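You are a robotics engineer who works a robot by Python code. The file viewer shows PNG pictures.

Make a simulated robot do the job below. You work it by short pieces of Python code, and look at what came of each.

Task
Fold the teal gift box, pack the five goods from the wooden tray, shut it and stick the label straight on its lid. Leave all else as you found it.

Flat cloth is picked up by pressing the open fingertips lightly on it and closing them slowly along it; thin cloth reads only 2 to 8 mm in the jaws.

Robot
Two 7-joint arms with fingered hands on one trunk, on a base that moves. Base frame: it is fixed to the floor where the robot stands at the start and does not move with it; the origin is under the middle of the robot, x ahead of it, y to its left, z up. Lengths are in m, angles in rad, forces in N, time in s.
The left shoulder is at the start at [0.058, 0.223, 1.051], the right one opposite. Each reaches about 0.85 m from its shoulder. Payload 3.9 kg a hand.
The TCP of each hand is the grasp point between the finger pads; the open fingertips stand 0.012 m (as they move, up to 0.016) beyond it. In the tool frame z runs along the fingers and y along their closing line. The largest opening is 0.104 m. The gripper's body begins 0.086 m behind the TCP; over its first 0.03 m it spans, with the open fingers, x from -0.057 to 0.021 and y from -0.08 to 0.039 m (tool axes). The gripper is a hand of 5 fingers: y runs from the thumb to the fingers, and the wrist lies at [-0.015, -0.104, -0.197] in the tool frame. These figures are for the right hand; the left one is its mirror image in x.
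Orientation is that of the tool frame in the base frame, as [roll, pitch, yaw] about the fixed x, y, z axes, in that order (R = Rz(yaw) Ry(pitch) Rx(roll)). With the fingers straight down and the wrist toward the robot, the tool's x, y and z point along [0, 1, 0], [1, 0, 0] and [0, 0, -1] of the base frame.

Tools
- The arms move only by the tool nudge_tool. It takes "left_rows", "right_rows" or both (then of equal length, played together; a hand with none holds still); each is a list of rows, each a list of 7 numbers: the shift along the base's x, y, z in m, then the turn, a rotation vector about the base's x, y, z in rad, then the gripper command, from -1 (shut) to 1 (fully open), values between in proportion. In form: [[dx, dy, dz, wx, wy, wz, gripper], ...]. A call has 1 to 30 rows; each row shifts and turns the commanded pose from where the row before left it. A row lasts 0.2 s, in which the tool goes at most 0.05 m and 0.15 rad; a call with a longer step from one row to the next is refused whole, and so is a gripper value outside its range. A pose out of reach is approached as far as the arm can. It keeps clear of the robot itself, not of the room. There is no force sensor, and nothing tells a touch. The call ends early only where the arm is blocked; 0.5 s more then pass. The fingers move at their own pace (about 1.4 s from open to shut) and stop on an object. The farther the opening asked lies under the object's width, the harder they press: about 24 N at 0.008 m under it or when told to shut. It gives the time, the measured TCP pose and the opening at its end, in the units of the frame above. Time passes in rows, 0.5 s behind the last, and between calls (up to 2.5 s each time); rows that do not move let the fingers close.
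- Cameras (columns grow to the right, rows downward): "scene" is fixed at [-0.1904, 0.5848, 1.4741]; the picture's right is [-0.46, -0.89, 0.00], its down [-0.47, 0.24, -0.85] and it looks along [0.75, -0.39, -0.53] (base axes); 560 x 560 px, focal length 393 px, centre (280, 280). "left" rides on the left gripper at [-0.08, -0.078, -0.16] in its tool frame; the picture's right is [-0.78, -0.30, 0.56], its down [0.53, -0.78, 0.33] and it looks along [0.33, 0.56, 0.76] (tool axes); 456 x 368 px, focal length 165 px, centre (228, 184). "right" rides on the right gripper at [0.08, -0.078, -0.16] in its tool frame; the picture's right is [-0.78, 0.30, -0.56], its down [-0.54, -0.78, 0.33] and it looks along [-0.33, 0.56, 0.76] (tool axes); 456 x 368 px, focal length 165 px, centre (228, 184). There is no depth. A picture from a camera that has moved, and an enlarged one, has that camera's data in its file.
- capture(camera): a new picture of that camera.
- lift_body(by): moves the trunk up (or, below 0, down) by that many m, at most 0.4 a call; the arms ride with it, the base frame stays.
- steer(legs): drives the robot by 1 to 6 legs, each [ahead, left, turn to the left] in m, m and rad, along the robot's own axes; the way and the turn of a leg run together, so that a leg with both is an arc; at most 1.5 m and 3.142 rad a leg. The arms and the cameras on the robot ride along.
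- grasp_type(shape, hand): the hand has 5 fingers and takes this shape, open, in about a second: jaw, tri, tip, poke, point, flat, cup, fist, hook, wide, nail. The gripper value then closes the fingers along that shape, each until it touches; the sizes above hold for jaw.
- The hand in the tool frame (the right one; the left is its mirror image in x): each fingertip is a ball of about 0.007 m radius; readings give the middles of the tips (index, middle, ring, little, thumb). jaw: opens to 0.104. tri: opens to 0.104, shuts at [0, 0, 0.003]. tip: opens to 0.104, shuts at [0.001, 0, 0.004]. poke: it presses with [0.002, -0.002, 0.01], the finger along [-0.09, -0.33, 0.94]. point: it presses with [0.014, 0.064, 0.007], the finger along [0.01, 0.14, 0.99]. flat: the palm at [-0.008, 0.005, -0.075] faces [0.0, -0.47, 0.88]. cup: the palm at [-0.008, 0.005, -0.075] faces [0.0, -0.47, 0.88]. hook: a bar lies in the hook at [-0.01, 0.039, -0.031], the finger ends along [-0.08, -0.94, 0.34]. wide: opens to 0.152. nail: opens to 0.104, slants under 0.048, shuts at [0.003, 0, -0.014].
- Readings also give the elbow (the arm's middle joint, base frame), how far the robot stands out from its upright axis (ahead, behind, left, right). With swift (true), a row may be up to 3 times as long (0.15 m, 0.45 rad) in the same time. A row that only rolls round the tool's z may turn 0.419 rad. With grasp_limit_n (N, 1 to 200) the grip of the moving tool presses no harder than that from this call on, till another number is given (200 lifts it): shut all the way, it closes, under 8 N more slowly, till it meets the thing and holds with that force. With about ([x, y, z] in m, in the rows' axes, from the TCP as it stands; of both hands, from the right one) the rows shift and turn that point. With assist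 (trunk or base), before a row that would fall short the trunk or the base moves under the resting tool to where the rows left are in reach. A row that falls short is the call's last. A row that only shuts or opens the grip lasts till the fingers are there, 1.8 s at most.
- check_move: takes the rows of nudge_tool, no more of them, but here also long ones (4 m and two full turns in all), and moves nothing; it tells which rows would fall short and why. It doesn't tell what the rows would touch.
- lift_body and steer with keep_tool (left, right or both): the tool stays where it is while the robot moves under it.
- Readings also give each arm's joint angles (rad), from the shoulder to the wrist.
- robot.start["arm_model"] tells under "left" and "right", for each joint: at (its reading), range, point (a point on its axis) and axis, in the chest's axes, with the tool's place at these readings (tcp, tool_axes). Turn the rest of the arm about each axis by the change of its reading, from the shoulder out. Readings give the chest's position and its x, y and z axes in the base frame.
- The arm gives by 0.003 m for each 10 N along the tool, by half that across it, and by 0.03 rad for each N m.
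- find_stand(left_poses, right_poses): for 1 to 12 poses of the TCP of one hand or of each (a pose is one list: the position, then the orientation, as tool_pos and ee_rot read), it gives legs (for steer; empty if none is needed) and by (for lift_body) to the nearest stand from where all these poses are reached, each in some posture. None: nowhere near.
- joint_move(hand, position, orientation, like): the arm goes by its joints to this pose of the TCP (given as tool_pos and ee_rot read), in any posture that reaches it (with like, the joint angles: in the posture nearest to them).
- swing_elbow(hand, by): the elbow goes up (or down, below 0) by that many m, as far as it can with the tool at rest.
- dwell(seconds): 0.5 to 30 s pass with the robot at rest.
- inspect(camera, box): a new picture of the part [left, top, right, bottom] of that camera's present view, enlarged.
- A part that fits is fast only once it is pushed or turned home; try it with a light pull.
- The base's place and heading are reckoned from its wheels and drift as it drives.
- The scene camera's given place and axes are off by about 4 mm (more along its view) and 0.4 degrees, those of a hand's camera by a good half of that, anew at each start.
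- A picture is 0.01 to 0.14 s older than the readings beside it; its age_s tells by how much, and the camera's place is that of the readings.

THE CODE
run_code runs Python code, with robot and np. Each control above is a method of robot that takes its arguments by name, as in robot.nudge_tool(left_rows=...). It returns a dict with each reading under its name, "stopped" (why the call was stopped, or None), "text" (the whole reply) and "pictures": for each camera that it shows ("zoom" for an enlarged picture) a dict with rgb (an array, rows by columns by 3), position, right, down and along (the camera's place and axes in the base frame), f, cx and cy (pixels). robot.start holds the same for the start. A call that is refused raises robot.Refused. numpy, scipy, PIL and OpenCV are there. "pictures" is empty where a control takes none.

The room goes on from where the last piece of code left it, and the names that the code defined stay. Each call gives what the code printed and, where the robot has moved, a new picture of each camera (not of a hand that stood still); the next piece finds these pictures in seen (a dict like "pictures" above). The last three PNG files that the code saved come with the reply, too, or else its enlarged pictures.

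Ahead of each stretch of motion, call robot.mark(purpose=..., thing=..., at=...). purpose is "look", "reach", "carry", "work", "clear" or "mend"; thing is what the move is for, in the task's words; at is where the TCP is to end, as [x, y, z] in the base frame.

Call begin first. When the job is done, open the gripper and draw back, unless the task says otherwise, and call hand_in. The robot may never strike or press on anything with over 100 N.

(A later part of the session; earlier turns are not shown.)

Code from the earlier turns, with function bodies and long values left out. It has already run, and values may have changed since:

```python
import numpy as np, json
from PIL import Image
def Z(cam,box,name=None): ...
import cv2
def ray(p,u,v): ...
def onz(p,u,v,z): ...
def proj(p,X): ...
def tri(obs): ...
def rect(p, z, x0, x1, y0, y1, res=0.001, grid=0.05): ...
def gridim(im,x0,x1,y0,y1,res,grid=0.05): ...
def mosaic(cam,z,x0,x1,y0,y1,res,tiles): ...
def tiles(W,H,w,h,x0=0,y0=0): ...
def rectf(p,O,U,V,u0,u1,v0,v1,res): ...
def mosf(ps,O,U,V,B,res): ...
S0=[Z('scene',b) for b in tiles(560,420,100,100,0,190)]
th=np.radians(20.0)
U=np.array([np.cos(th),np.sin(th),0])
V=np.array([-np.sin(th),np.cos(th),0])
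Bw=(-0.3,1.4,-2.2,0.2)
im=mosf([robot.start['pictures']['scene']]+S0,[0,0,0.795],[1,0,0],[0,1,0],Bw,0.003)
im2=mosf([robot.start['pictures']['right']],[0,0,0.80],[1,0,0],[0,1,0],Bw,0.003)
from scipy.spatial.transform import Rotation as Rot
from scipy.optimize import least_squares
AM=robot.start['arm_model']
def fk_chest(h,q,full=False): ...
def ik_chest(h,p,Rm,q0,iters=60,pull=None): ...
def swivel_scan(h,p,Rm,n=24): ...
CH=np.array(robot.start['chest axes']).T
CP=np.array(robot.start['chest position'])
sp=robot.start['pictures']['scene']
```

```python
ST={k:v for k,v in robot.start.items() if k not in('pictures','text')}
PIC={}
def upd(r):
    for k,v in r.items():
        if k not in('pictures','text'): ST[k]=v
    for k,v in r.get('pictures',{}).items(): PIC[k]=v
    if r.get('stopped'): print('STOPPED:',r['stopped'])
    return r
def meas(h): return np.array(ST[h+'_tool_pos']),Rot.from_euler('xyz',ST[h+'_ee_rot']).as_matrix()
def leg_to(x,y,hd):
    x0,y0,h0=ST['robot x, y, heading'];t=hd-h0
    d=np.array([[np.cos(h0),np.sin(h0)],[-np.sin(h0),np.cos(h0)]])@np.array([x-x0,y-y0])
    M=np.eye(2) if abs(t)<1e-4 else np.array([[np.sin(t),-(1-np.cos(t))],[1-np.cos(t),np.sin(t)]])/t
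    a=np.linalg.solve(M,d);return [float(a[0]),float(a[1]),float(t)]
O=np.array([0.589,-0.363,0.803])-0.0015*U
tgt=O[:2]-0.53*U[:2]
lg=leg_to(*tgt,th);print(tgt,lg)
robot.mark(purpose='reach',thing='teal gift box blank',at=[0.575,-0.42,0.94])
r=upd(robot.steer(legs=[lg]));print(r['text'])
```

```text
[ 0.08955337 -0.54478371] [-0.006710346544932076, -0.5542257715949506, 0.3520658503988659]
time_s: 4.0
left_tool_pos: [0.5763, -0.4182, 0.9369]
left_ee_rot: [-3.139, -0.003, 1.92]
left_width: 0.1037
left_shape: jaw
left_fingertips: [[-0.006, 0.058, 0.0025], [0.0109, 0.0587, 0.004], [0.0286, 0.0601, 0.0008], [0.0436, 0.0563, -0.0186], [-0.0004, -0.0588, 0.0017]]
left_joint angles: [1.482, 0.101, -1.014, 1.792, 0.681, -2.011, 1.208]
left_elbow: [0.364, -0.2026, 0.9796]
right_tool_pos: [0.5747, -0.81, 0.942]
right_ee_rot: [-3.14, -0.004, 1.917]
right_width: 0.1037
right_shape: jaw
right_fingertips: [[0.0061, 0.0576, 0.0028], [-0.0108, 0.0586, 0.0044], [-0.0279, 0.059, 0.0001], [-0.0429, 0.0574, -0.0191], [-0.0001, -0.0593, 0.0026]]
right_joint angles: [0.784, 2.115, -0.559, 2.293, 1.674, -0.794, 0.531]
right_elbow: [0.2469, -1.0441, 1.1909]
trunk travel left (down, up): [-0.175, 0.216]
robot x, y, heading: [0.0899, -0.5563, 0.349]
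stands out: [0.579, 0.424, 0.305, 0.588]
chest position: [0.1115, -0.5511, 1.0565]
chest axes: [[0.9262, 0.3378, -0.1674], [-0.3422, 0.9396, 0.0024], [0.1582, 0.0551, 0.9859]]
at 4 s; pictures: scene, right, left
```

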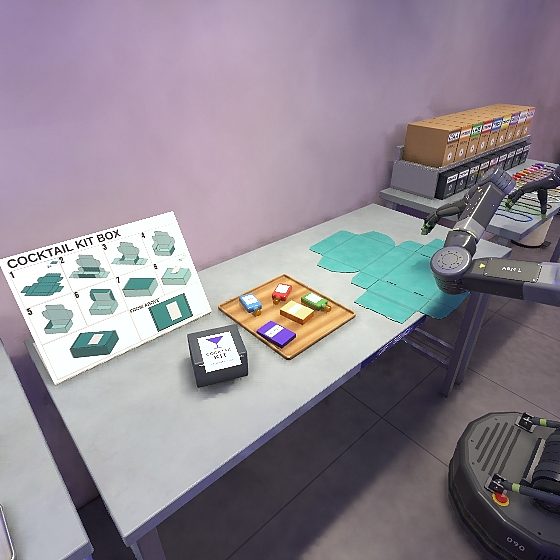

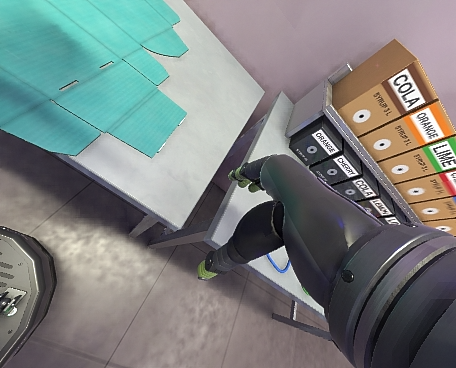

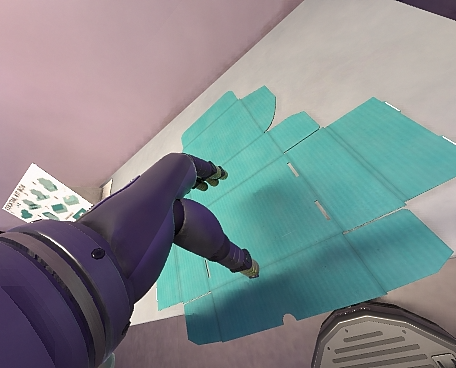

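```python
R1=[Z('right',b) for b in tiles(220,190,114,92)]
L1=[Z('left',b) for b in tiles(456,368,114,92,140,70)]
Bq=(-0.2,0.25,-0.33,0.33)
O=np.array([0.5876,-0.3635,0.806])
Image.fromarray(gridim(mosf(R1,O,U,V,Bq,0.0005),*Bq,0.0005)).save('a.png')
Image.fromarray(gridim(mosf(L1,O,U,V,Bq,0.0005),*Bq,0.0005)).save('b.png')
trayS=Z('scene',[215,250,360,395],'c.png')
```

```text
at 4 s; pictures: a.png, b.png, c.png
```

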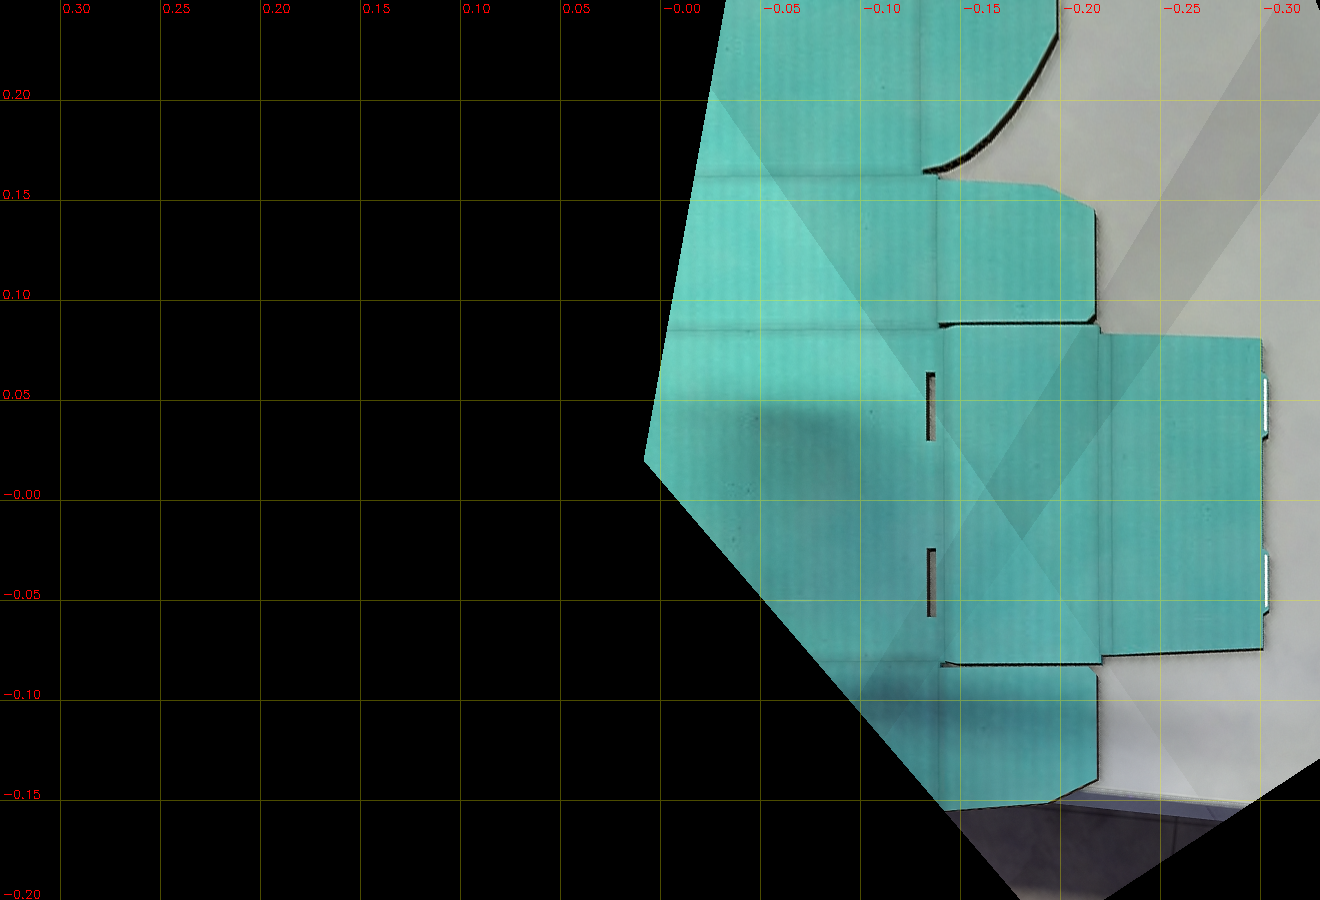

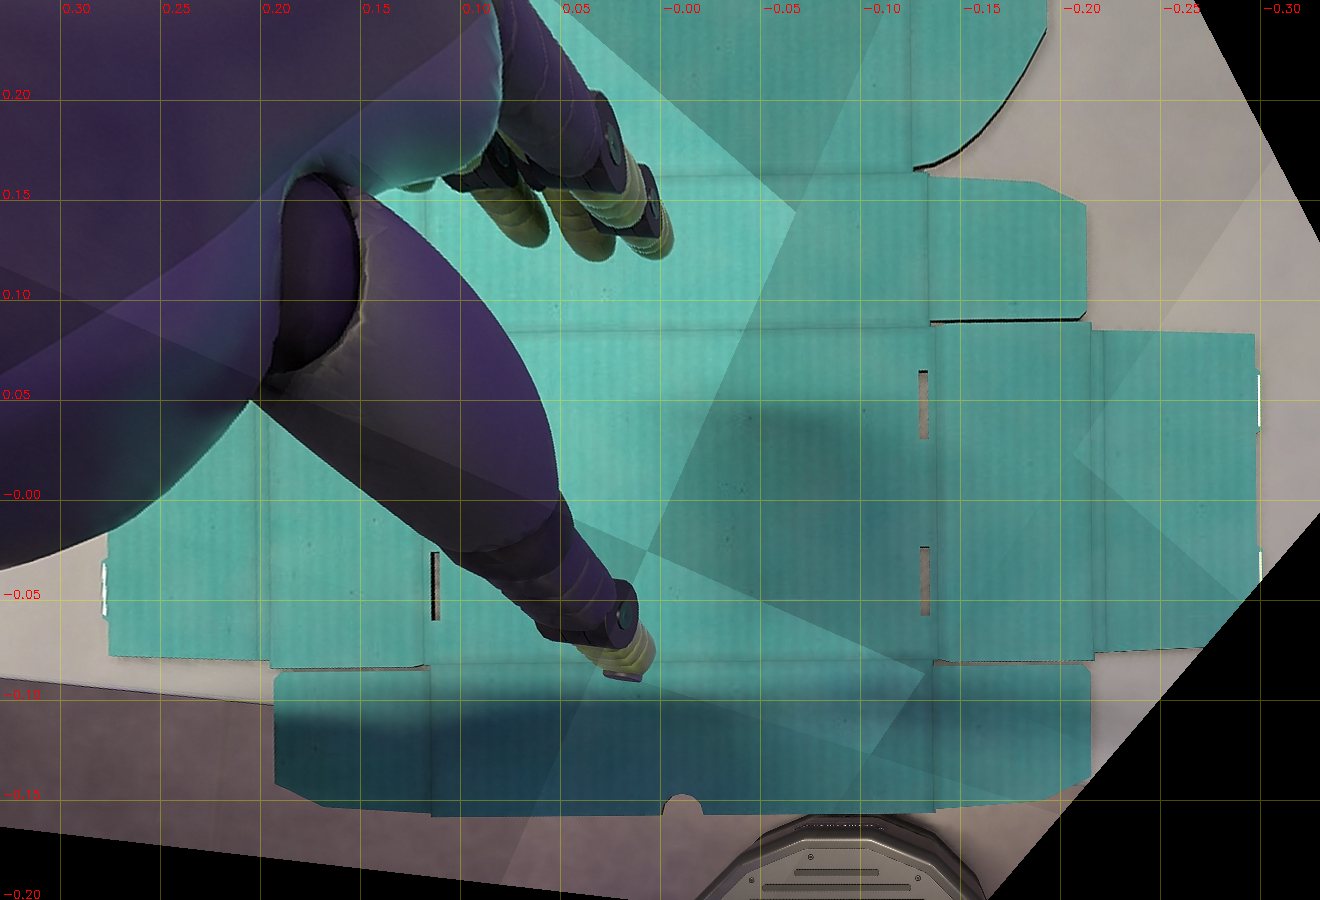

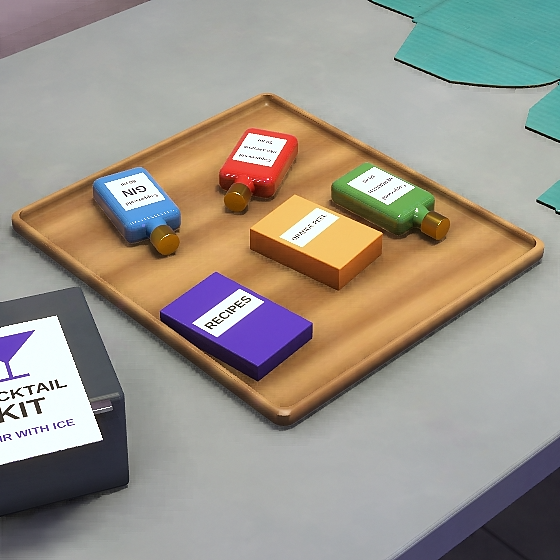

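```python
from scipy.spatial.transform import Slerp
D=np.radians
class Fr:
    def __init__(s,O,th): s.O=np.array(O,float);s.th=th;s.R=Rot.from_euler('z',th).as_matrix()
    def w(s,p): return s.O+np.array(p,float)@s.R.T
    def b(s,p): return (np.array(p,float)-s.O)@s.R
BX=Fr(np.array([0.5876,-0.3635,0.800])+0.003*U-0.010*V,D(20.2))
N0=np.array([[0,1,0],[1,0,0],[0,0,-1.]]).T
def RT(psi,tau=0,rho=0):
    # box-frame tool orientation: yaw psi, tilt tau (fingers toward tool +y), rho = lean about the level y line
    return Rot.from_euler('z',D(psi)).as_matrix()@Rot.from_euler('x',D(rho)).as_matrix()@N0@Rot.from_euler('x',-D(tau)).as_matrix()
def tipoff(h,name,wd):
    s=1 if h=='right' else -1
    T={'tcp':[0,0,0],'thumb':[0,-(wd/2+0.0075),0.0025],'index':[0.006,wd/2+0.0065,0.0035],'middle':[-0.011,wd/2+0.007,0.004],'ring':[-0.028,wd/2+0.008,0.0],
       'im':[-0.0025,wd/2+0.007,0.004]}[name]
    return np.array([s*T[0],T[1],T[2]])
CMD={}
for h in('left','right'):
    p,Rm=meas(h);CMD[h]=[p,Rm,0.104]
def WP(h,p,R,wd,ref='tcp',F=None,v=None):
    F=F or BX
    off=tipoff(h,ref,wd) if isinstance(ref,str) else np.array(ref,float)
    Rw=F.R@R
    return (F.w(p)-Rw@off,Rw,wd,v)
def plan(h,wps,v=0.04,wmax=0.13,smooth=0,start=None):
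    # returns list of (pos,R,width), one per row
    cur=start or CMD[h];P=[np.array(cur[0])];Q=[cur[1]];Wd=[cur[2]];T=[0.]
    for p,R,wd,vv in wps:
        vv=vv or v
        dt=max(np.linalg.norm(p-P[-1])/vv,Rot.from_matrix(R@Q[-1].T).magnitude()/wmax,abs(wd-Wd[-1])/0.014,1e-3)
        P.append(p);Q.append(R);Wd.append(wd);T.append(T[-1]+dt)
    T=np.array(T);n=max(1,int(np.ceil(T[-1]-1e-6)));ts=np.linspace(0,T[-1],n+1)
    sl=Slerp(T,Rot.from_matrix(np.array(Q)));P=np.array(P)
    pp=np.stack([np.interp(ts,T,P[:,i]) for i in range(3)],1);ww=np.interp(ts,T,Wd);RR=sl(np.clip(ts,0,T[-1])).as_matrix()
    for k in range(smooth):
        pp[1:-1]=0.25*pp[:-2]+0.5*pp[1:-1]+0.25*pp[2:]
    return [(pp[i],RR[i],ww[i]) for i in range(1,n+1)]
def torows(h,seq,n,delay=0):
    cur=CMD[h];seq=[tuple(cur)]*delay+list(seq);seq=seq+[seq[-1]]*(n-len(seq));rows=[];p,R=cur[0],cur[1]
    for q,S,wd in seq:
        rows.append([*map(float,q-p),*map(float,Rot.from_matrix(S@R.T).as_rotvec()),float(np.clip(wd/0.052-1,-1,1))]);p,R=q,S
    return rows,seq
def report(hs=('left','right')):
    for h in hs:
        p,R=meas(h);e=BX.R.T@(p-CMD[h][0]);er=BX.R.T@Rot.from_matrix(R@CMD[h][1].T).as_rotvec()
        tips=BX.b(p+np.array(ST[h+'_fingertips'])@R.T)
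        print(h,'tcp',np.round(BX.b(p),4),'err mm',np.round(e*1e3,1),'rot deg',np.round(np.degrees(er),1),'w',ST[h+'_width'],'elbow',np.round(BX.b(ST[h+'_elbow']),3),'q',ST[h+'_joint angles'])
        print('    idx',np.round(tips[0],4),'mid',np.round(tips[1],4),'thumb',np.round(tips[4],4))
    print('t',ST['time_s'],'chest',ST['chest position'])
def go(left=None,right=None,dl=0,dr=0,check=False,quiet=False,**kw):
    n=max(len(left)+dl if left else 0,len(right)+dr if right else 0);A={};S={}
    if left:A['left'],S['left']=torows('left',left,n,dl)
    if right:A['right'],S['right']=torows('right',right,n,dr)
    if check:
        if n>30:
            for h in A:
                k=int(np.ceil(n/30));sub=S[h][k-1::k]+([S[h][-1]] if n%k else []);A[h]=torows(h,sub,len(sub))[0]
        r=robot.check_move(**{h+'_rows':A[h] for h in A});print(n,'rows:',r['text']);return r
    nch=int(np.ceil(n/30));sz=int(np.ceil(n/nch))
    for i in range(0,n,sz):
        r=upd(robot.nudge_tool(**{h+'_rows':A[h][i:i+sz] for h in A},**kw))
        for h in A: CMD[h]=list(S[h][min(i+sz,n)-1])
        if r.get('stopped'):
            print(r['text']);break
    if not quiet: report()
    return r
def sync(h):
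    p,R=meas(h);CMD[h][0]=p;CMD[h][1]=R
def mark(pu,thing,seq): robot.mark(purpose=pu,thing=thing,at=[float(x) for x in seq[-1][0]])
report()
Lw=[WP('left',[-0.20,0.09,0.06],RT(-25,40),0.104,'thumb'),WP('left',[-0.185,0.115,-0.005],RT(-30,55),0.104,'thumb')]
Rw=[WP('right',[-0.05,-0.16,0.11],RT(60,0),0.07),WP('right',[-0.022,-0.04,0.04],RT(80,0),0.06)]
Ls=plan('left',Lw,smooth=1);Rs=plan('right',Rw,smooth=1)
r=go(Ls,Rs,check=True);print({k:v for k,v in r.items() if k not in('text',)})
```

```text
left tcp [-0.0325 -0.0374  0.1369] err mm [0. 0. 0.] rot deg [0. 0. 0.] w 0.1037 elbow [-0.157  0.238  0.18 ] q [1.482, 0.101, -1.014, 1.792, 0.681, -2.011, 1.208]
    idx [ 0.0255 -0.0436  0.1342] mid [ 0.0263 -0.0267  0.1328] thumb [-0.0913 -0.0376  0.1354]
right tcp [-0.1692 -0.4046  0.142 ] err mm [0. 0. 0.] rot deg [0. 0. 0.] w 0.1037 elbow [-0.558 -0.511  0.391] q [0.784, 2.115, -0.559, 2.293, 1.674, -0.794, 0.531]
    idx [-0.1116 -0.3988  0.1391] mid [-0.1107 -0.4157  0.1375] thumb [-0.2286 -0.4043  0.1395]
t 4.0 chest [0.1115, -0.5511, 1.0565]
12 rows: left hand would fall short: row 5, 6, 7, 8, 9 (row 5: joint 4 at its end (1 is at the shoulder); short by 0.022 m and 0.105 rad; the last pose is in reach with the trunk moved by 0.05 m; with assist the robot looks for a place from which the rows are in reach)
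right hand would fall short: row 12 (row 12: joint 1, 2 at its end (1 is at the shoulder); short by 0.006 m and 0.017 rad; another posture of the arm reaches the last pose; with assist the robot looks for a place from which the rows are in reach)
left fingertips at the last pose, as now bent (base frame): [[0.444, -0.344, 0.893], [0.448, -0.327, 0.893], [0.448, -0.31, 0.896], [0.434, -0.292, 0.905], [0.378, -0.326, 0.798]]
right fingertips at the last pose, as now bent (base frame): [[0.57, -0.36, 0.84], [0.586, -0.356, 0.839], [0.603, -0.353, 0.843], [0.618, -0.352, 0.862], [0.597, -0.474, 0.841]]
{'stopped': None, 'left hand would fall short': 'row 5, 6, 7, 8, 9 (row 5: joint 4 at its end (1 is at the shoulder); short by 0.022 m and 0.105 rad; the last pose is in reach with the trunk moved by 0.05 m; with assist the robot looks for a place from which the rows are in reach)', 'right hand would fall short': 'row 12 (row 12: joint 1, 2 at its end (1 is at the shoulder); short by 0.006 m and 0.017 rad; another posture of the arm reaches the last pose; with assist the robot looks for a place from which the rows are in reach)', 'left fingertips at the last pose, as now bent (base frame)': [[0.444, -0.344, 0.893], [0.448, -0.327, 0.893], [0.448, -0.31, 0.896], [0.434, -0.292, 0.905], [0.378, -0.326, 0.798]], 'right fingertips at the last pose, as now bent (base frame)': [[0.57, -0.36, 0.84], [0.586, -0.356, 0.839], [0.603, -0.353, 0.843], [0.618, -0.352, 0.862], [0.597, -0.474, 0.841]], 'pictures': {}}
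at 4 s; pictures: scene
```

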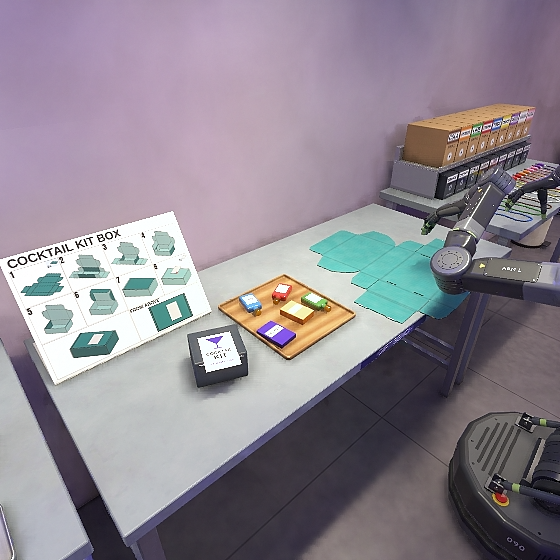

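```python
def chest(): return np.array(ST['chest position']),np.array(ST['chest axes']).T
def family(h,p,R,n=60,show=True,CH=None):
    cp,cr=CH or chest()
    sols=swivel_scan(h,cr.T@(p-cp),cr.T@R,n)
    rng=np.array(AM[h]['range']);out=[]
    for q,e in sols:
        out.append((q,BX.b(cp+cr@e),np.minimum(q-rng[:,0],rng[:,1]-q).min()))
    out.sort(key=lambda o:o[1][2])
    if show:
        for q,e,m in out:
            if q[1]<1.9: print(np.round(q,2),np.round(e,3),round(m,2))
    return out
p,R,_,_=WP('right',[-0.04,-0.10,0.10],RT(75,0),0.06);family('right',p,R,40);print()
p,R,_,_=WP('left',[-0.18,0.125,-0.01],RT(-45,60),0.104,'thumb');f=family('left',p,R,40)
```

```text
[ 1.04  0.2  -0.25  1.78  1.09 -2.01 -0.46] [-0.219 -0.285  0.057] 0.0
[ 1.04  0.2  -0.25  1.78  1.09 -2.01 -0.46] [-0.219 -0.285  0.057] 0.0
[ 1.04  0.23 -0.28  1.78  1.12 -1.98 -0.45] [-0.219 -0.294  0.06 ] 0.03
[ 1.06  0.29 -0.33  1.78  1.17 -1.92 -0.42] [-0.219 -0.31   0.067] 0.08
[ 1.14  0.45 -0.52  1.78  1.33 -1.74 -0.36] [-0.22  -0.357  0.096] 0.27
[ 1.15  0.47 -0.54  1.78  1.34 -1.72 -0.35] [-0.22  -0.362  0.1  ] 0.29
[ 1.2   0.53 -0.64  1.78  1.41 -1.63 -0.34] [-0.222 -0.38   0.117] 0.37
[ 1.21  0.55 -0.66  1.78  1.42 -1.61 -0.33] [-0.222 -0.384  0.121] 0.39
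[ 1.32  0.64 -0.83  1.78  1.53 -1.48 -0.32] [-0.224 -0.408  0.152] 0.53
[ 1.43  0.71 -1.    1.78 -1.53  1.36  2.82] [-0.227 -0.424  0.182] 0.18
[ 2.26  0.71 -2.14  1.78  2.28 -0.73 -0.6 ] [-0.248 -0.425  0.37 ] 0.43
[ 2.51  0.51 -2.54  1.78 -0.29  0.56  2.11] [-0.258 -0.374  0.442] 0.03
[ 2.51  0.51 -2.54  1.78  2.86 -0.56 -1.04] [-0.258 -0.374  0.443] 0.0
[ 2.51  0.51 -2.54  1.78  2.86 -0.56 -1.04] [-0.258 -0.374  0.443] 0.0

[-0.25  0.08  0.18  2.4  -1.62  0.86  2.03] [-0.591  0.254 -0.055] 0.11
[-0.14 -0.3   0.39  2.4   1.42 -1.29 -1.17] [-0.554  0.133 -0.055] 0.1
[-0.12 -0.34  0.42  2.4  -1.74  1.33  1.97] [-0.548  0.121 -0.053] 0.06
[-0.12 -0.36  0.42  2.4   1.4  -1.35 -1.18] [-0.546  0.117 -0.052] 0.05
[-0.1  -0.39  0.45  2.4   1.39 -1.38 -1.18] [-0.541  0.109 -0.05 ] 0.02
[-0.1  -0.39  0.45  2.4   1.39 -1.39 -1.18] [-0.54   0.108 -0.05 ] 0.01
[-0.1  -0.39  0.45  2.4   1.39 -1.39 -1.18] [-0.54   0.107 -0.05 ] 0.01
[-0.1  -0.39  0.45  2.4   1.39 -1.39 -1.18] [-0.54   0.107 -0.05 ] 0.01
[-0.1  -0.39  0.45  2.4   1.39 -1.39 -1.18] [-0.54   0.107 -0.049] 0.01
[-0.1  -0.39  0.45  2.4  -1.75  1.39  1.96] [-0.539  0.106 -0.049] 0.01
[-0.1  -0.4   0.46  2.4   1.39 -1.4  -1.19] [-0.538  0.104 -0.049] 0.0
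[-0.1  -0.4   0.46  2.4   1.39 -1.4  -1.19] [-0.538  0.104 -0.049] 0.0
[-0.1  -0.4   0.46  2.4   1.39 -1.4  -1.19] [-0.538  0.104 -0.049] 0.0
[-0.28  0.26  0.09  2.4   1.57 -0.67 -1.11] [-0.593  0.31  -0.043] 0.11
[-0.27  0.69 -0.13  2.4   1.83 -0.21 -1.24] [-0.564  0.43   0.011] 0.11
[-0.25  0.78 -0.19  2.4  -1.06  0.12  1.67] [-0.552  0.451  0.027] 0.11
[-0.24  0.81 -0.21  2.4   2.29 -0.09 -1.67] [-0.547  0.459  0.033] 0.11
[-0.23  0.84 -0.23  2.4   2.66 -0.07 -2.03] [-0.542  0.466  0.039] 0.11
[-0.23  0.85 -0.24  2.4   2.71 -0.07 -2.08] [-0.541  0.466  0.04 ] 0.11
[-0.21  0.89 -0.27  2.4  -2.86 -0.06 -2.78] [-0.535  0.474  0.048] 0.0
[-0.21  0.9  -0.28  2.4   0.42  0.07  0.23] [-0.533  0.476  0.049] 0.11
[-0.21  0.9  -0.28  2.4  -2.64 -0.07 -2.99] [-0.532  0.477  0.05 ] 0.01
[-0.21  0.9  -0.28  2.4  -2.64 -0.07 -3.  ] [-0.532  0.477  0.05 ] 0.0
[-0.21  0.9  -0.28  2.4  -2.63 -0.07 -3.  ] [-0.532  0.477  0.05 ] 0.0
[-0.21  0.9  -0.28  2.4  -2.63 -0.07 -3.  ] [-0.532  0.477  0.05 ] 0.0
[-0.2   0.91 -0.29  2.4   0.64  0.07  0.01] [-0.53   0.479  0.052] 0.11
[-0.19  0.94 -0.32  2.4   0.92  0.1  -0.26] [-0.525  0.485  0.058] 0.11
[-0.18  0.95 -0.33  2.4   1.    0.11 -0.34] [-0.523  0.487  0.061] 0.11
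[-0.13  1.03 -0.41  2.4   1.27  0.19 -0.58] [-0.508  0.5    0.077] 0.11
[-0.1   1.05 -0.45  2.4   1.32  0.22 -0.63] [-0.502  0.504  0.082] 0.11
[ 0.23  1.23 -0.86  2.4  -1.64 -0.45  2.4 ] [-0.454  0.527  0.129] 0.11
[ 0.29  1.25 -0.93  2.4   1.51  0.48 -0.75] [-0.448  0.529  0.134] 0.11
[ 0.37  1.27 -1.03  2.4  -1.62 -0.51  2.39] [-0.441  0.531  0.141] 0.11
[ 0.52  1.29 -1.2   2.4   1.54  0.57 -0.76] [-0.429  0.533  0.151] 0.11
[ 0.57  1.29 -1.25  2.4   1.55  0.58 -0.76] [-0.426  0.533  0.154] 0.11
at 4 s; pictures: none, as the robot has not moved
```

```python
Lw=[WP('left',[-0.16,0.07,0.09],RT(-35,25),0.104,'thumb'),WP('left',[-0.185,0.12,0.03],RT(-45,48),0.104,'thumb'),WP('left',[-0.180,0.125,-0.012],RT(-45,58),0.104,'thumb')]
Ls=plan('left',Lw,smooth=1)
r=go(Ls,None,check=True)
```

```text
11 rows: left hand would fall short: row 7, 8, 9, 10, 11 (row 7: joint 4 at its end (1 is at the shoulder); short by 0.023 m and 0.122 rad; another posture of the arm reaches the last pose; with assist the robot looks for a place from which the rows are in reach)
left fingertips at the last pose, as now bent (base frame): [[0.434, -0.347, 0.89], [0.442, -0.332, 0.89], [0.447, -0.315, 0.893], [0.437, -0.294, 0.9], [0.379, -0.315, 0.791]]
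at 4 s; pictures: scene
```

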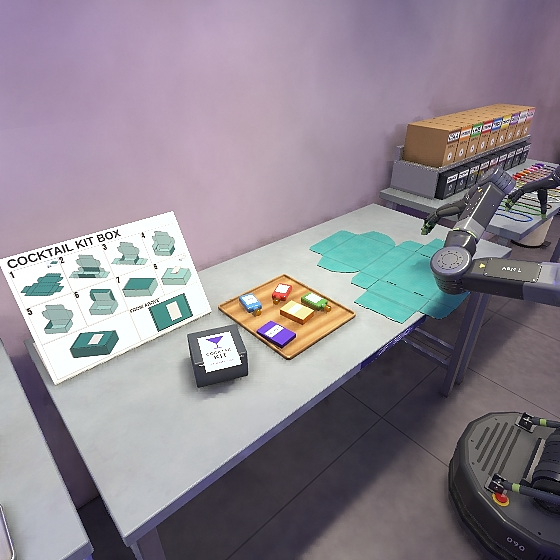

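```python
def wrist(h,p,R): return p+R@np.array([-0.015 if h=='right' else 0.015,-0.104,-0.197])
def shoulder(h):
    cp,cr=chest();return cp+cr@np.array(AM[h]['point'][1])
def wd_(h,seq): print(h,'wrist dist',np.round([np.linalg.norm(wrist(h,p,R)-shoulder(h)) for p,R,w in seq],3))
Lw=[WP('left',[-0.15,0.09,0.08],RT(-45,18),0.104,'thumb'),WP('left',[-0.178,0.125,0.025],RT(-52,42),0.104,'thumb'),WP('left',[-0.176,0.125,-0.014],RT(-52,56),0.104,'thumb')]
Ls=plan('left',Lw,smooth=1);wd_('left',Ls)
r=go(Ls,None,check=True)
```

```text
left wrist dist [0.395 0.364 0.335 0.311 0.29  0.274 0.258 0.24  0.232 0.238 0.253 0.278]
12 rows: every row is in reach
left fingertips at the last pose, as now bent (base frame): [[0.436, -0.354, 0.886], [0.447, -0.34, 0.886], [0.453, -0.324, 0.889], [0.446, -0.302, 0.897], [0.383, -0.314, 0.789]]
at 4 s; pictures: scene
```

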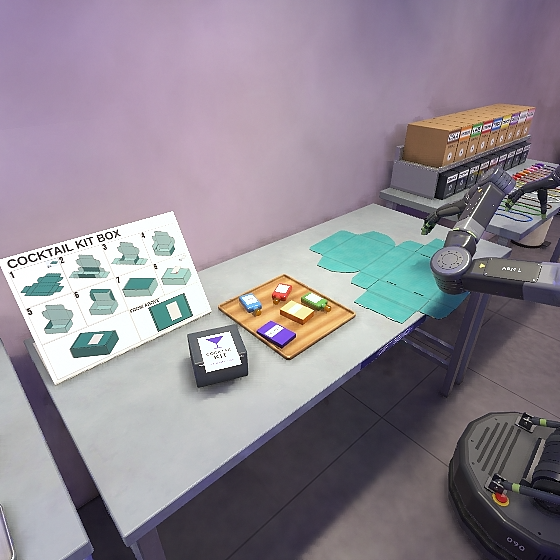

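```python
Lw=[WP('left',[-0.14,0.07,0.075],RT(-48,18),0.104,'thumb'),WP('left',[-0.174,0.105,0.02],RT(-56,42),0.104,'thumb'),WP('left',[-0.176,0.11,-0.016],RT(-52,56),0.104,'thumb')]
Ls=plan('left',Lw,smooth=1);wd_('left',Ls)
r=go(Ls,None,check=True)
if 'every row' in r['text']:
    mark('reach','front wall of the teal gift box',Ls)
    go(Ls)
    p,R,_,_=WP('right',[-0.03,-0.07,0.075],RT(78,0),0.06)
    robot.mark(purpose='reach',thing='base of the teal gift box, to hold it down',at=[float(x) for x in p])
    r=upd(robot.joint_move(hand='right',position=[float(x) for x in p],orientation=[float(x) for x in Rot.from_matrix(R).as_euler('xyz')],like=[1.32,0.62,-0.83,1.7,1.53,-1.48,-0.32]))
    CMD['right']=[p,R,0.104];report()
```

```text
left wrist dist [0.4   0.373 0.35  0.329 0.311 0.297 0.286 0.268 0.253 0.247 0.252 0.26
 0.277]
13 rows: every row is in reach
left fingertips at the last pose, as now bent (base frame): [[0.442, -0.368, 0.884], [0.452, -0.354, 0.884], [0.459, -0.338, 0.887], [0.452, -0.316, 0.895], [0.389, -0.328, 0.787]]
left tcp [-0.1601  0.0879  0.0375] err mm [-3.4  2.5  2.8] rot deg [-0.3 -0.  -0.5] w 0.1038 elbow [-0.485  0.5    0.074] q [0.019, 1.033, -0.466, 2.368, 0.36, 0.058, 0.407]
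    idx [-0.1439  0.0571  0.0843] mid [-0.1295  0.0661  0.084 ] thumb [-0.1796  0.1123 -0.0123]
right tcp [-0.1705 -0.4028  0.1445] err mm [-1.3  1.7  2.5] rot deg [-0.1 -0.1  0.1] w 0.1037 elbow [-0.56  -0.51   0.393] q [0.789, 2.117, -0.562, 2.292, 1.679, -0.794, 0.524]
    idx [-0.1129 -0.397   0.1417] mid [-0.112  -0.4139  0.14  ] thumb [-0.2298 -0.4027  0.1419]
t 7.0 chest [0.1091, -0.551, 1.0555]
left tcp [-0.1575  0.0891  0.0361] err mm [-0.7  3.7  1.4] rot deg [-0.2  0.2 -0.2] w 0.1038 elbow [-0.485  0.5    0.074] q [0.024, 1.031, -0.473, 2.365, 0.361, 0.056, 0.407]
    idx [-0.1409  0.0583  0.0828] mid [-0.1265  0.0674  0.0825] thumb [-0.1772  0.1136 -0.0136]
right tcp [-0.0307 -0.0703  0.0733] err mm [-0.7 -0.3 -1.7] rot deg [-0.1  0.2 -0. ] w 0.1037 elbow [-0.214 -0.383  0.144] q [1.302, 0.557, -0.876, 1.709, 1.484, -1.447, -0.38]
    idx [-0.0247 -0.0127  0.0704] mid [-0.008  -0.0153  0.0688] thumb [-0.043  -0.1284  0.0708]
t 11.2 chest [0.1095, -0.549, 1.0571]
at 11 s; pictures: scene, right, left
```

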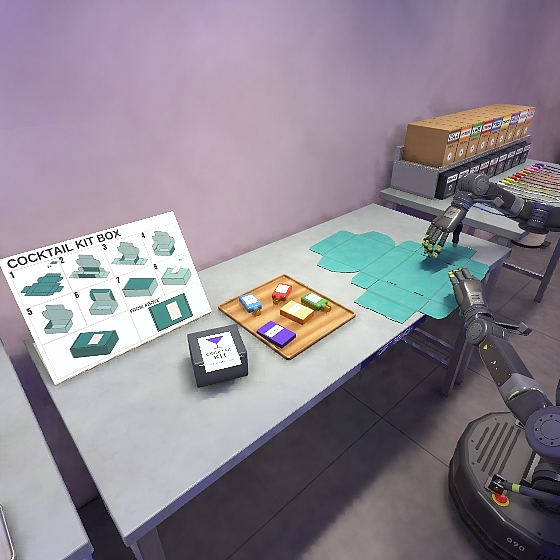

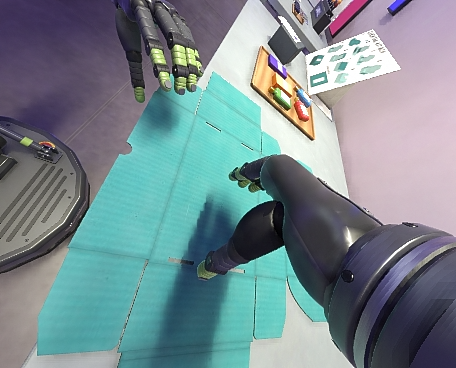

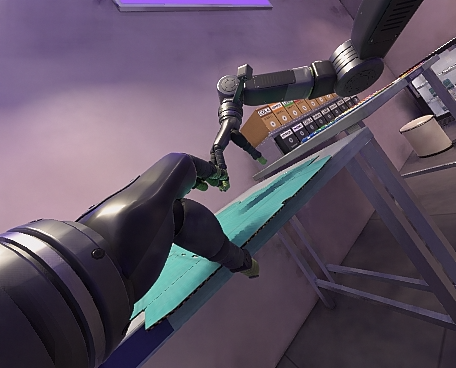

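```python
# blank model (box frame, flat), top face
TK=0.003
def panels(a):
    # a: dict of fold angles in deg
    g=lambda k:D(a.get(k,0));P={}
    def H(T,p,ax,ang):
        R=Rot.from_rotvec(np.array(ax,float)*ang).as_matrix();M=np.eye(4);M[:3,:3]=R;M[:3,3]=np.array(p)-R@np.array(p);return T@M
    def put(n,T,pts): P[n]=np.array([(T@np.r_[u,v,TK,1])[:3] for u,v in pts])
    I=np.eye(4);hz=TK
    put('base',I,[(-.083,-.129),(-.083,.129),(.083,.129),(.083,-.129)])
    TF=H(I,[-.083,0,hz],[0,1,0],g('F'));put('F',TF,[(-.083,-.126),(-.083,.126),(-.160,.126),(-.160,-.126)])
    TB=H(I,[.083,0,hz],[0,-1,0],g('B'));put('B',TB,[(.083,-.126),(.083,.126),(.1595,.126),(.1595,-.126)])
    TL=H(TB,[.1595,0,hz],[0,-1,0],g('lid'));put('lid',TL,[(.1595,-.118),(.1595,.118),(.3215,.118),(.3215,-.118)])
    TT=H(TL,[.3215,0,hz],[0,-1,0],g('T'));put('T',TT,[(.3215,-.113),(.3215,.113),(.375,.113),(.3915,.097),(.3915,-.097),(.375,-.113)])
    for s,n in((1,'L'),(-1,'R')):
        T=H(TF,[0,s*.126,hz],[s,0,0],g('eF'+n));put('eF'+n,T,[(-.0865,s*.126),(-.0865,s*.2045),(-.142,s*.2045),(-.154,s*.18),(-.158,s*.126)])
        T=H(TB,[0,s*.126,hz],[s,0,0],g('eB'+n));put('eB'+n,T,[(.0865,s*.126),(.0865,s*.2045),(.142,s*.2045),(.154,s*.18),(.158,s*.126)])
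        T=H(TL,[0,s*.118,hz],[s,0,0],g('f'+n));put('f'+n,T,[(.162,s*.118),(.168,s*.14),(.19,s*.163),(.23,s*.186),(.291,s*.186),(.315,s*.118)])
        T=H(I,[0,s*.129,hz],[s,0,0],g('S'+n));put('S'+n,T,[(-.0845,s*.129),(-.0845,s*.2065),(.0845,s*.2065),(.0845,s*.129)])
        T=H(T,[0,s*.2065,hz],[s,0,0],g('I'+n)/2);T=H(T,[0,s*.2125,hz],[s,0,0],g('I'+n)/2)
        put('I'+n,T,[(-.080,s*.2125),(-.0775,s*.288),(.0775,s*.288),(.080,s*.2125)])
        for k,u in enumerate((-.044,.044)): put('slot%s%d'%(n,k),I,[(u-.017,s*.1205),(u-.017,s*.125),(u+.017,s*.125),(u+.017,s*.1205)])
    return P
def overlay(p,a,name,F=None,tips=True,sc=2,only=None):
    F=F or BX;im=cv2.resize(p['rgb'],None,fx=sc,fy=sc,interpolation=cv2.INTER_CUBIC)
    for n,pts in panels(a).items():
        if only and n not in only: continue
        W=F.w(pts)
        for i in range(len(W)):
            S=np.linspace(W[i],W[(i+1)%len(W)],12);ok=((S-p['position'])@p['along'])>0.01
            uv=proj(p,S[ok])*sc
            if len(uv)>1 and np.abs(uv).max()<1e5: cv2.polylines(im,[(uv*16).astype(np.int32)],False,(255,40,40),1,cv2.LINE_AA,4)
    if tips:
        for h in('left','right'):
            q,R=meas(h)
            for t in q+np.array(ST[h+'_fingertips'])@R.T:
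                d=(t-p['position'])@p['along']
                if d>0.02:
                    uv=proj(p,t)[0]*sc
                    if np.abs(uv).max()<1e4: cv2.circle(im,tuple(int(x*16) for x in uv),int(16*sc*p['f']*0.007/d),(255,255,0),1,cv2.LINE_AA,4)
    Image.fromarray(im).save(name)
pl=Z('left',[130,150,370,344]);overlay(pl,{},'a.png')
pr=Z('right',[20,60,330,368]);overlay(pr,{},'b.png')
ps=Z('scene',[340,200,510,370]);overlay(ps,{},'c.png')
```

```text
at 11 s; pictures: a.png, b.png, c.png
```

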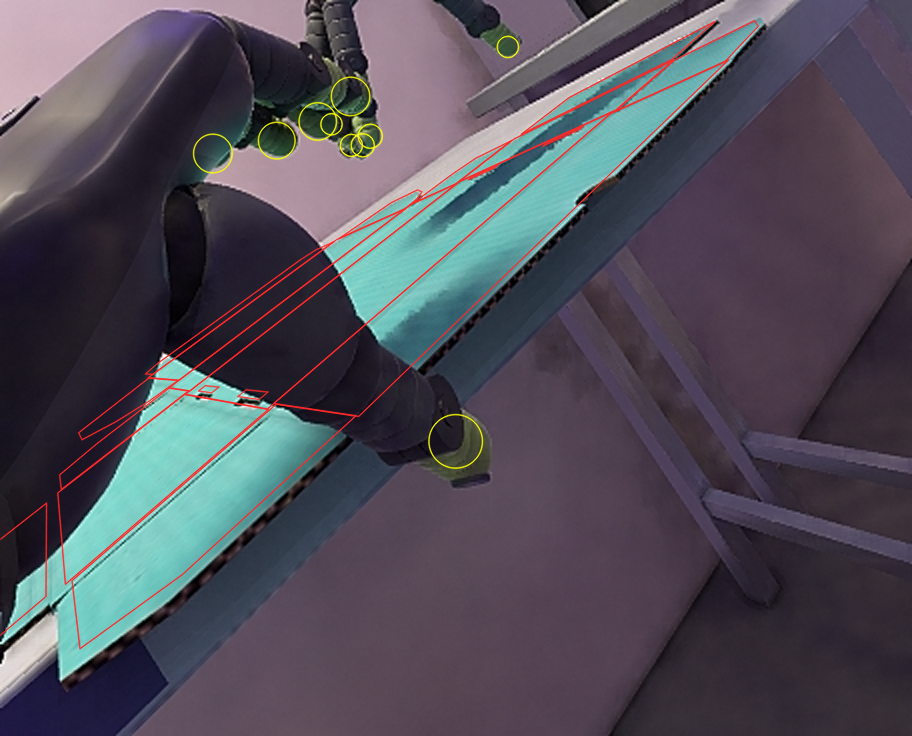

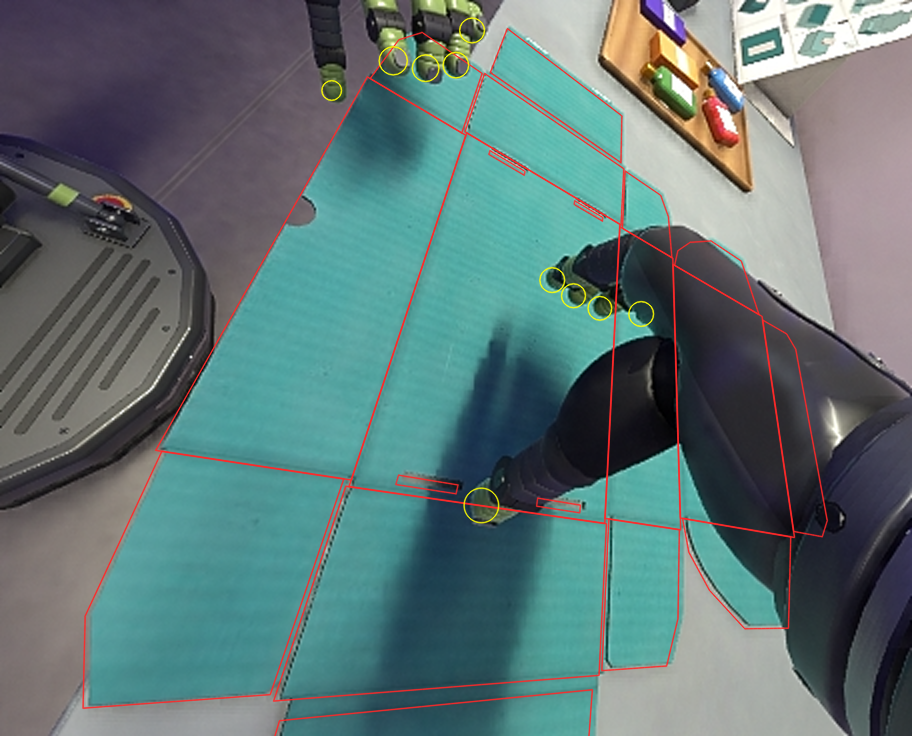

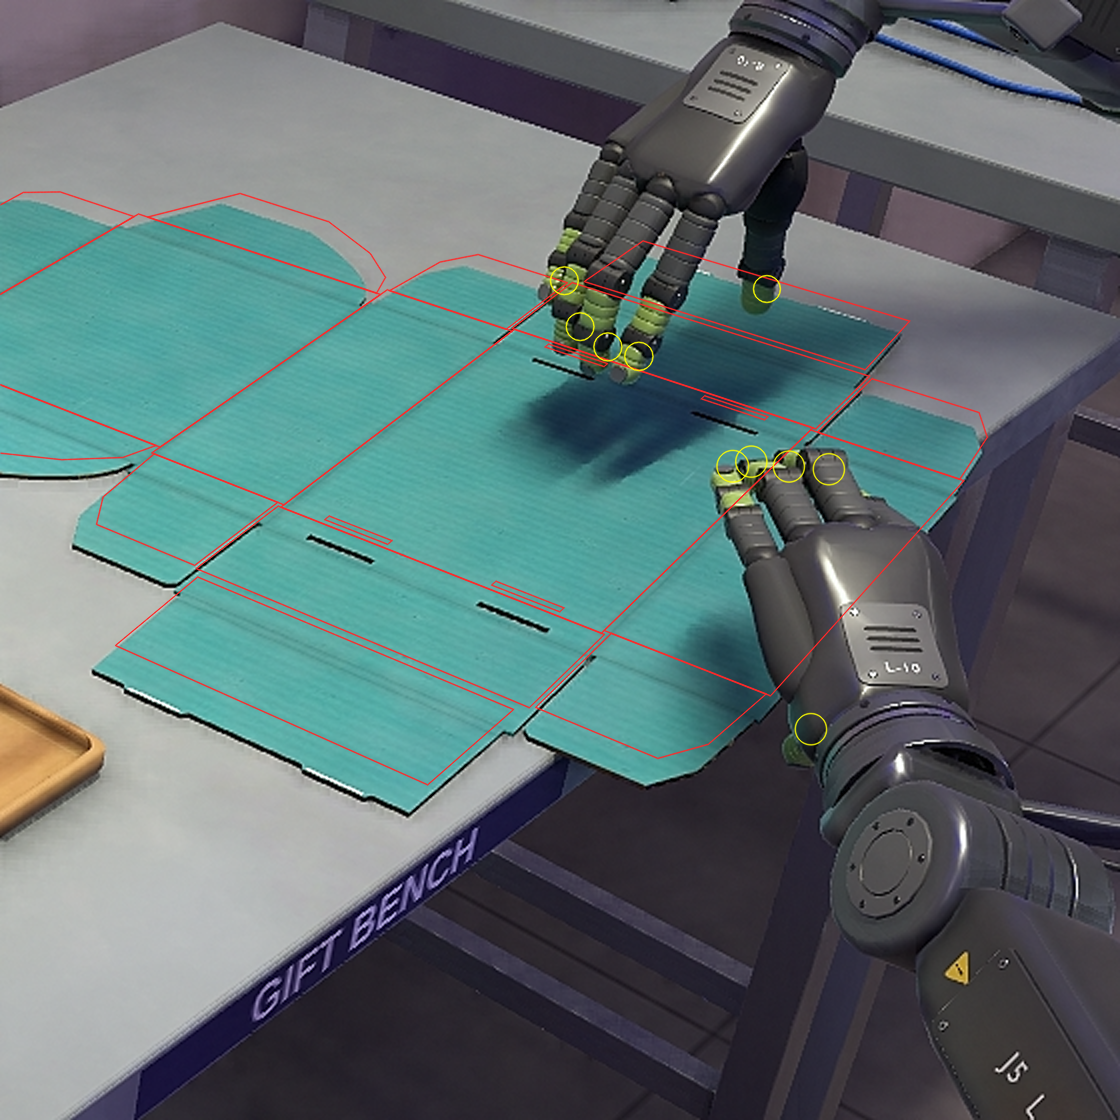

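```python
BX.O[2]=0.799
SC=np.zeros(6)
def corr(p,c):
    R=Rot.from_rotvec(c[3:]).as_matrix();q=dict(p)
    q['position']=np.array(p['position'])+c[:3]
    for k in('right','down','along'): q[k]=R@np.array(p[k])
    return q
q,R=meas('right');tp=q+np.array(ST['right_fingertips'])@R.T
X=[BX.w([.044,.1228,TK]),BX.w([-.044,.1228,TK]),BX.w([.044,-.1228,TK]),BX.w([-.044,-.1228,TK]),BX.w([.0775,.288,TK]),BX.w([-.0775,.288,TK]),BX.w([-.0775,-.288,TK]),tp[4],tp[0]]
uv=np.array([(340,549),(513,617),(563,369),(724,423),(93,671),(411,812),(900,334),(757,300),(624,370)])/2
wt=np.array([1,1,1,1,1,1,1,.4,.4])[:,None]
f=lambda c:np.r_[((proj(corr(ps,c),X)-uv)*wt).ravel()/0.7,c[:3]/0.012,c[3:]/0.008]
s=least_squares(f,np.zeros(6));SC=s.x;print(np.round(SC,4),np.round(proj(corr(ps,SC),X)-uv,1))
def ZS(box,name=None): return corr(Z('scene',box,name),SC)
# hold the base
Rs=plan('right',[WP('right',[-0.022,-0.04,0.028],RT(80,0),0.06,v=0.02),WP('right',[-0.022,-0.04,0.009],RT(80,0),0.06,v=0.006)])
mark('work','hold the base of the teal gift box down',Rs)
go(None,Rs);print(ST['right_fingertips'])
```

```text
[ 0.0137 -0.0215 -0.0044  0.0016 -0.003  -0.003 ] [[ 0.4  0.4]
 [-0.1  0.2]
 [-0.2  0.3]
 [-0.5 -0.1]
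 [ 0.2 -0.7]
 [-0.2  0.1]
 [ 0.3 -0.3]
 [-0.6  0.4]
 [ 0.8  0.1]]
left tcp [-0.158   0.0889  0.0362] err mm [-1.2  3.5  0.5] rot deg [-0.2  0.2 -0.2] w 0.1038 elbow [-0.485  0.5    0.075] q [0.024, 1.031, -0.473, 2.363, 0.361, 0.056, 0.407]
    idx [-0.1414  0.0581  0.0829] mid [-0.127   0.0671  0.0826] thumb [-0.1777  0.1134 -0.0135]
right tcp [-0.022  -0.0387  0.0169] err mm [0.  1.3 7.9] rot deg [ 0.1 -0.1 -0.1] w 0.0568 elbow [-0.211 -0.361  0.115] q [1.218, 0.48, -0.939, 1.63, 1.398, -1.349, -0.461]
    idx [-0.0211 -0.002   0.0135] mid [-0.0047 -0.0053  0.0128] thumb [-0.0275 -0.0717  0.0137]
t 13.0 chest [0.1083, -0.549, 1.0581]
[[0.0056, 0.0363, 0.0035], [-0.0111, 0.0359, 0.0042], [-0.0272, 0.0381, -0.0002], [-0.0418, 0.0409, -0.0118], [-0.0003, -0.0334, 0.0031]]
at 13 s; pictures: scene, right
```

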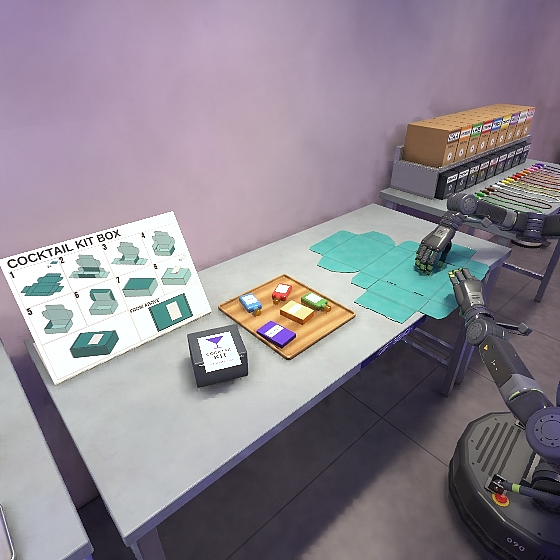

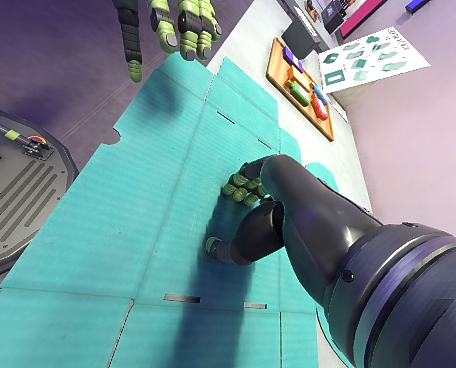

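```python
BX.O[2]=0.800
def arc(th_,r,d=0.0095):
    t=D(th_);return r*np.cos(t)+d*np.sin(t), 0.0015+r*np.sin(t)-d*np.cos(t)   # (outward distance from crease, height)
W=[WP('left',[-0.152,0.092,-0.022],RT(-52,56),0.104,'thumb',v=0.02),WP('left',[-0.147,0.092,0.006],RT(-50,56),0.104,'thumb',v=0.012)]
for t in (30,45,60,75,90,105):
    o,z=arc(t,0.060);k=(t-15)/90
    W.append(WP('left',[-0.083-o,0.092+0.010*k,z],RT(-50+18*k,56-10*k),0.104,'thumb',v=0.012))
Ls=plan('left',W,smooth=1);wd_('left',Ls)
r=go(Ls,check=True)
if 'every row' in r['text']:
    mark('work','fold up the front wall of the teal gift box',Ls);go(Ls)
    ps=ZS([340,200,510,370]);overlay(ps,{'F':105},'a.png')
    pr=Z('right',[0,0,330,368]);overlay(pr,{'F':105},'b.png')
```

```text
left wrist dist [0.289 0.292 0.287 0.28  0.271 0.264 0.258 0.255 0.255 0.257 0.262 0.268
 0.275]
13 rows: every row is in reach
left fingertips at the last pose, as now bent (base frame): [[0.564, -0.324, 0.949], [0.568, -0.307, 0.949], [0.57, -0.29, 0.952], [0.557, -0.272, 0.963], [0.485, -0.301, 0.865]]
left tcp [-0.0447  0.0822  0.1072] err mm [-1.6  1.1  0.7] rot deg [-0.3  0.1 -0. ] w 0.1016 elbow [-0.368  0.42   0.012] q [0.525, 0.668, -0.489, 2.381, 0.326, -0.833, 0.52]
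    idx [-0.0121  0.055   0.1473] mid [-0.0018  0.0685  0.1466] thumb [-0.079   0.1031  0.0621]
right tcp [-0.0201 -0.0397  0.0142] err mm [1.9 0.3 6.2] rot deg [ 0.2 -0.1  0. ] w 0.0572 elbow [-0.215 -0.363  0.114] q [1.22, 0.482, -0.937, 1.63, 1.396, -1.351, -0.463]
    idx [-0.0193 -0.003   0.0108] mid [-0.0029 -0.0063  0.0101] thumb [-0.0239 -0.0741  0.012 ]
t 16.5 chest [0.1091, -0.5486, 1.0567]
at 17 s; pictures: scene, left, a.png, b.png
```

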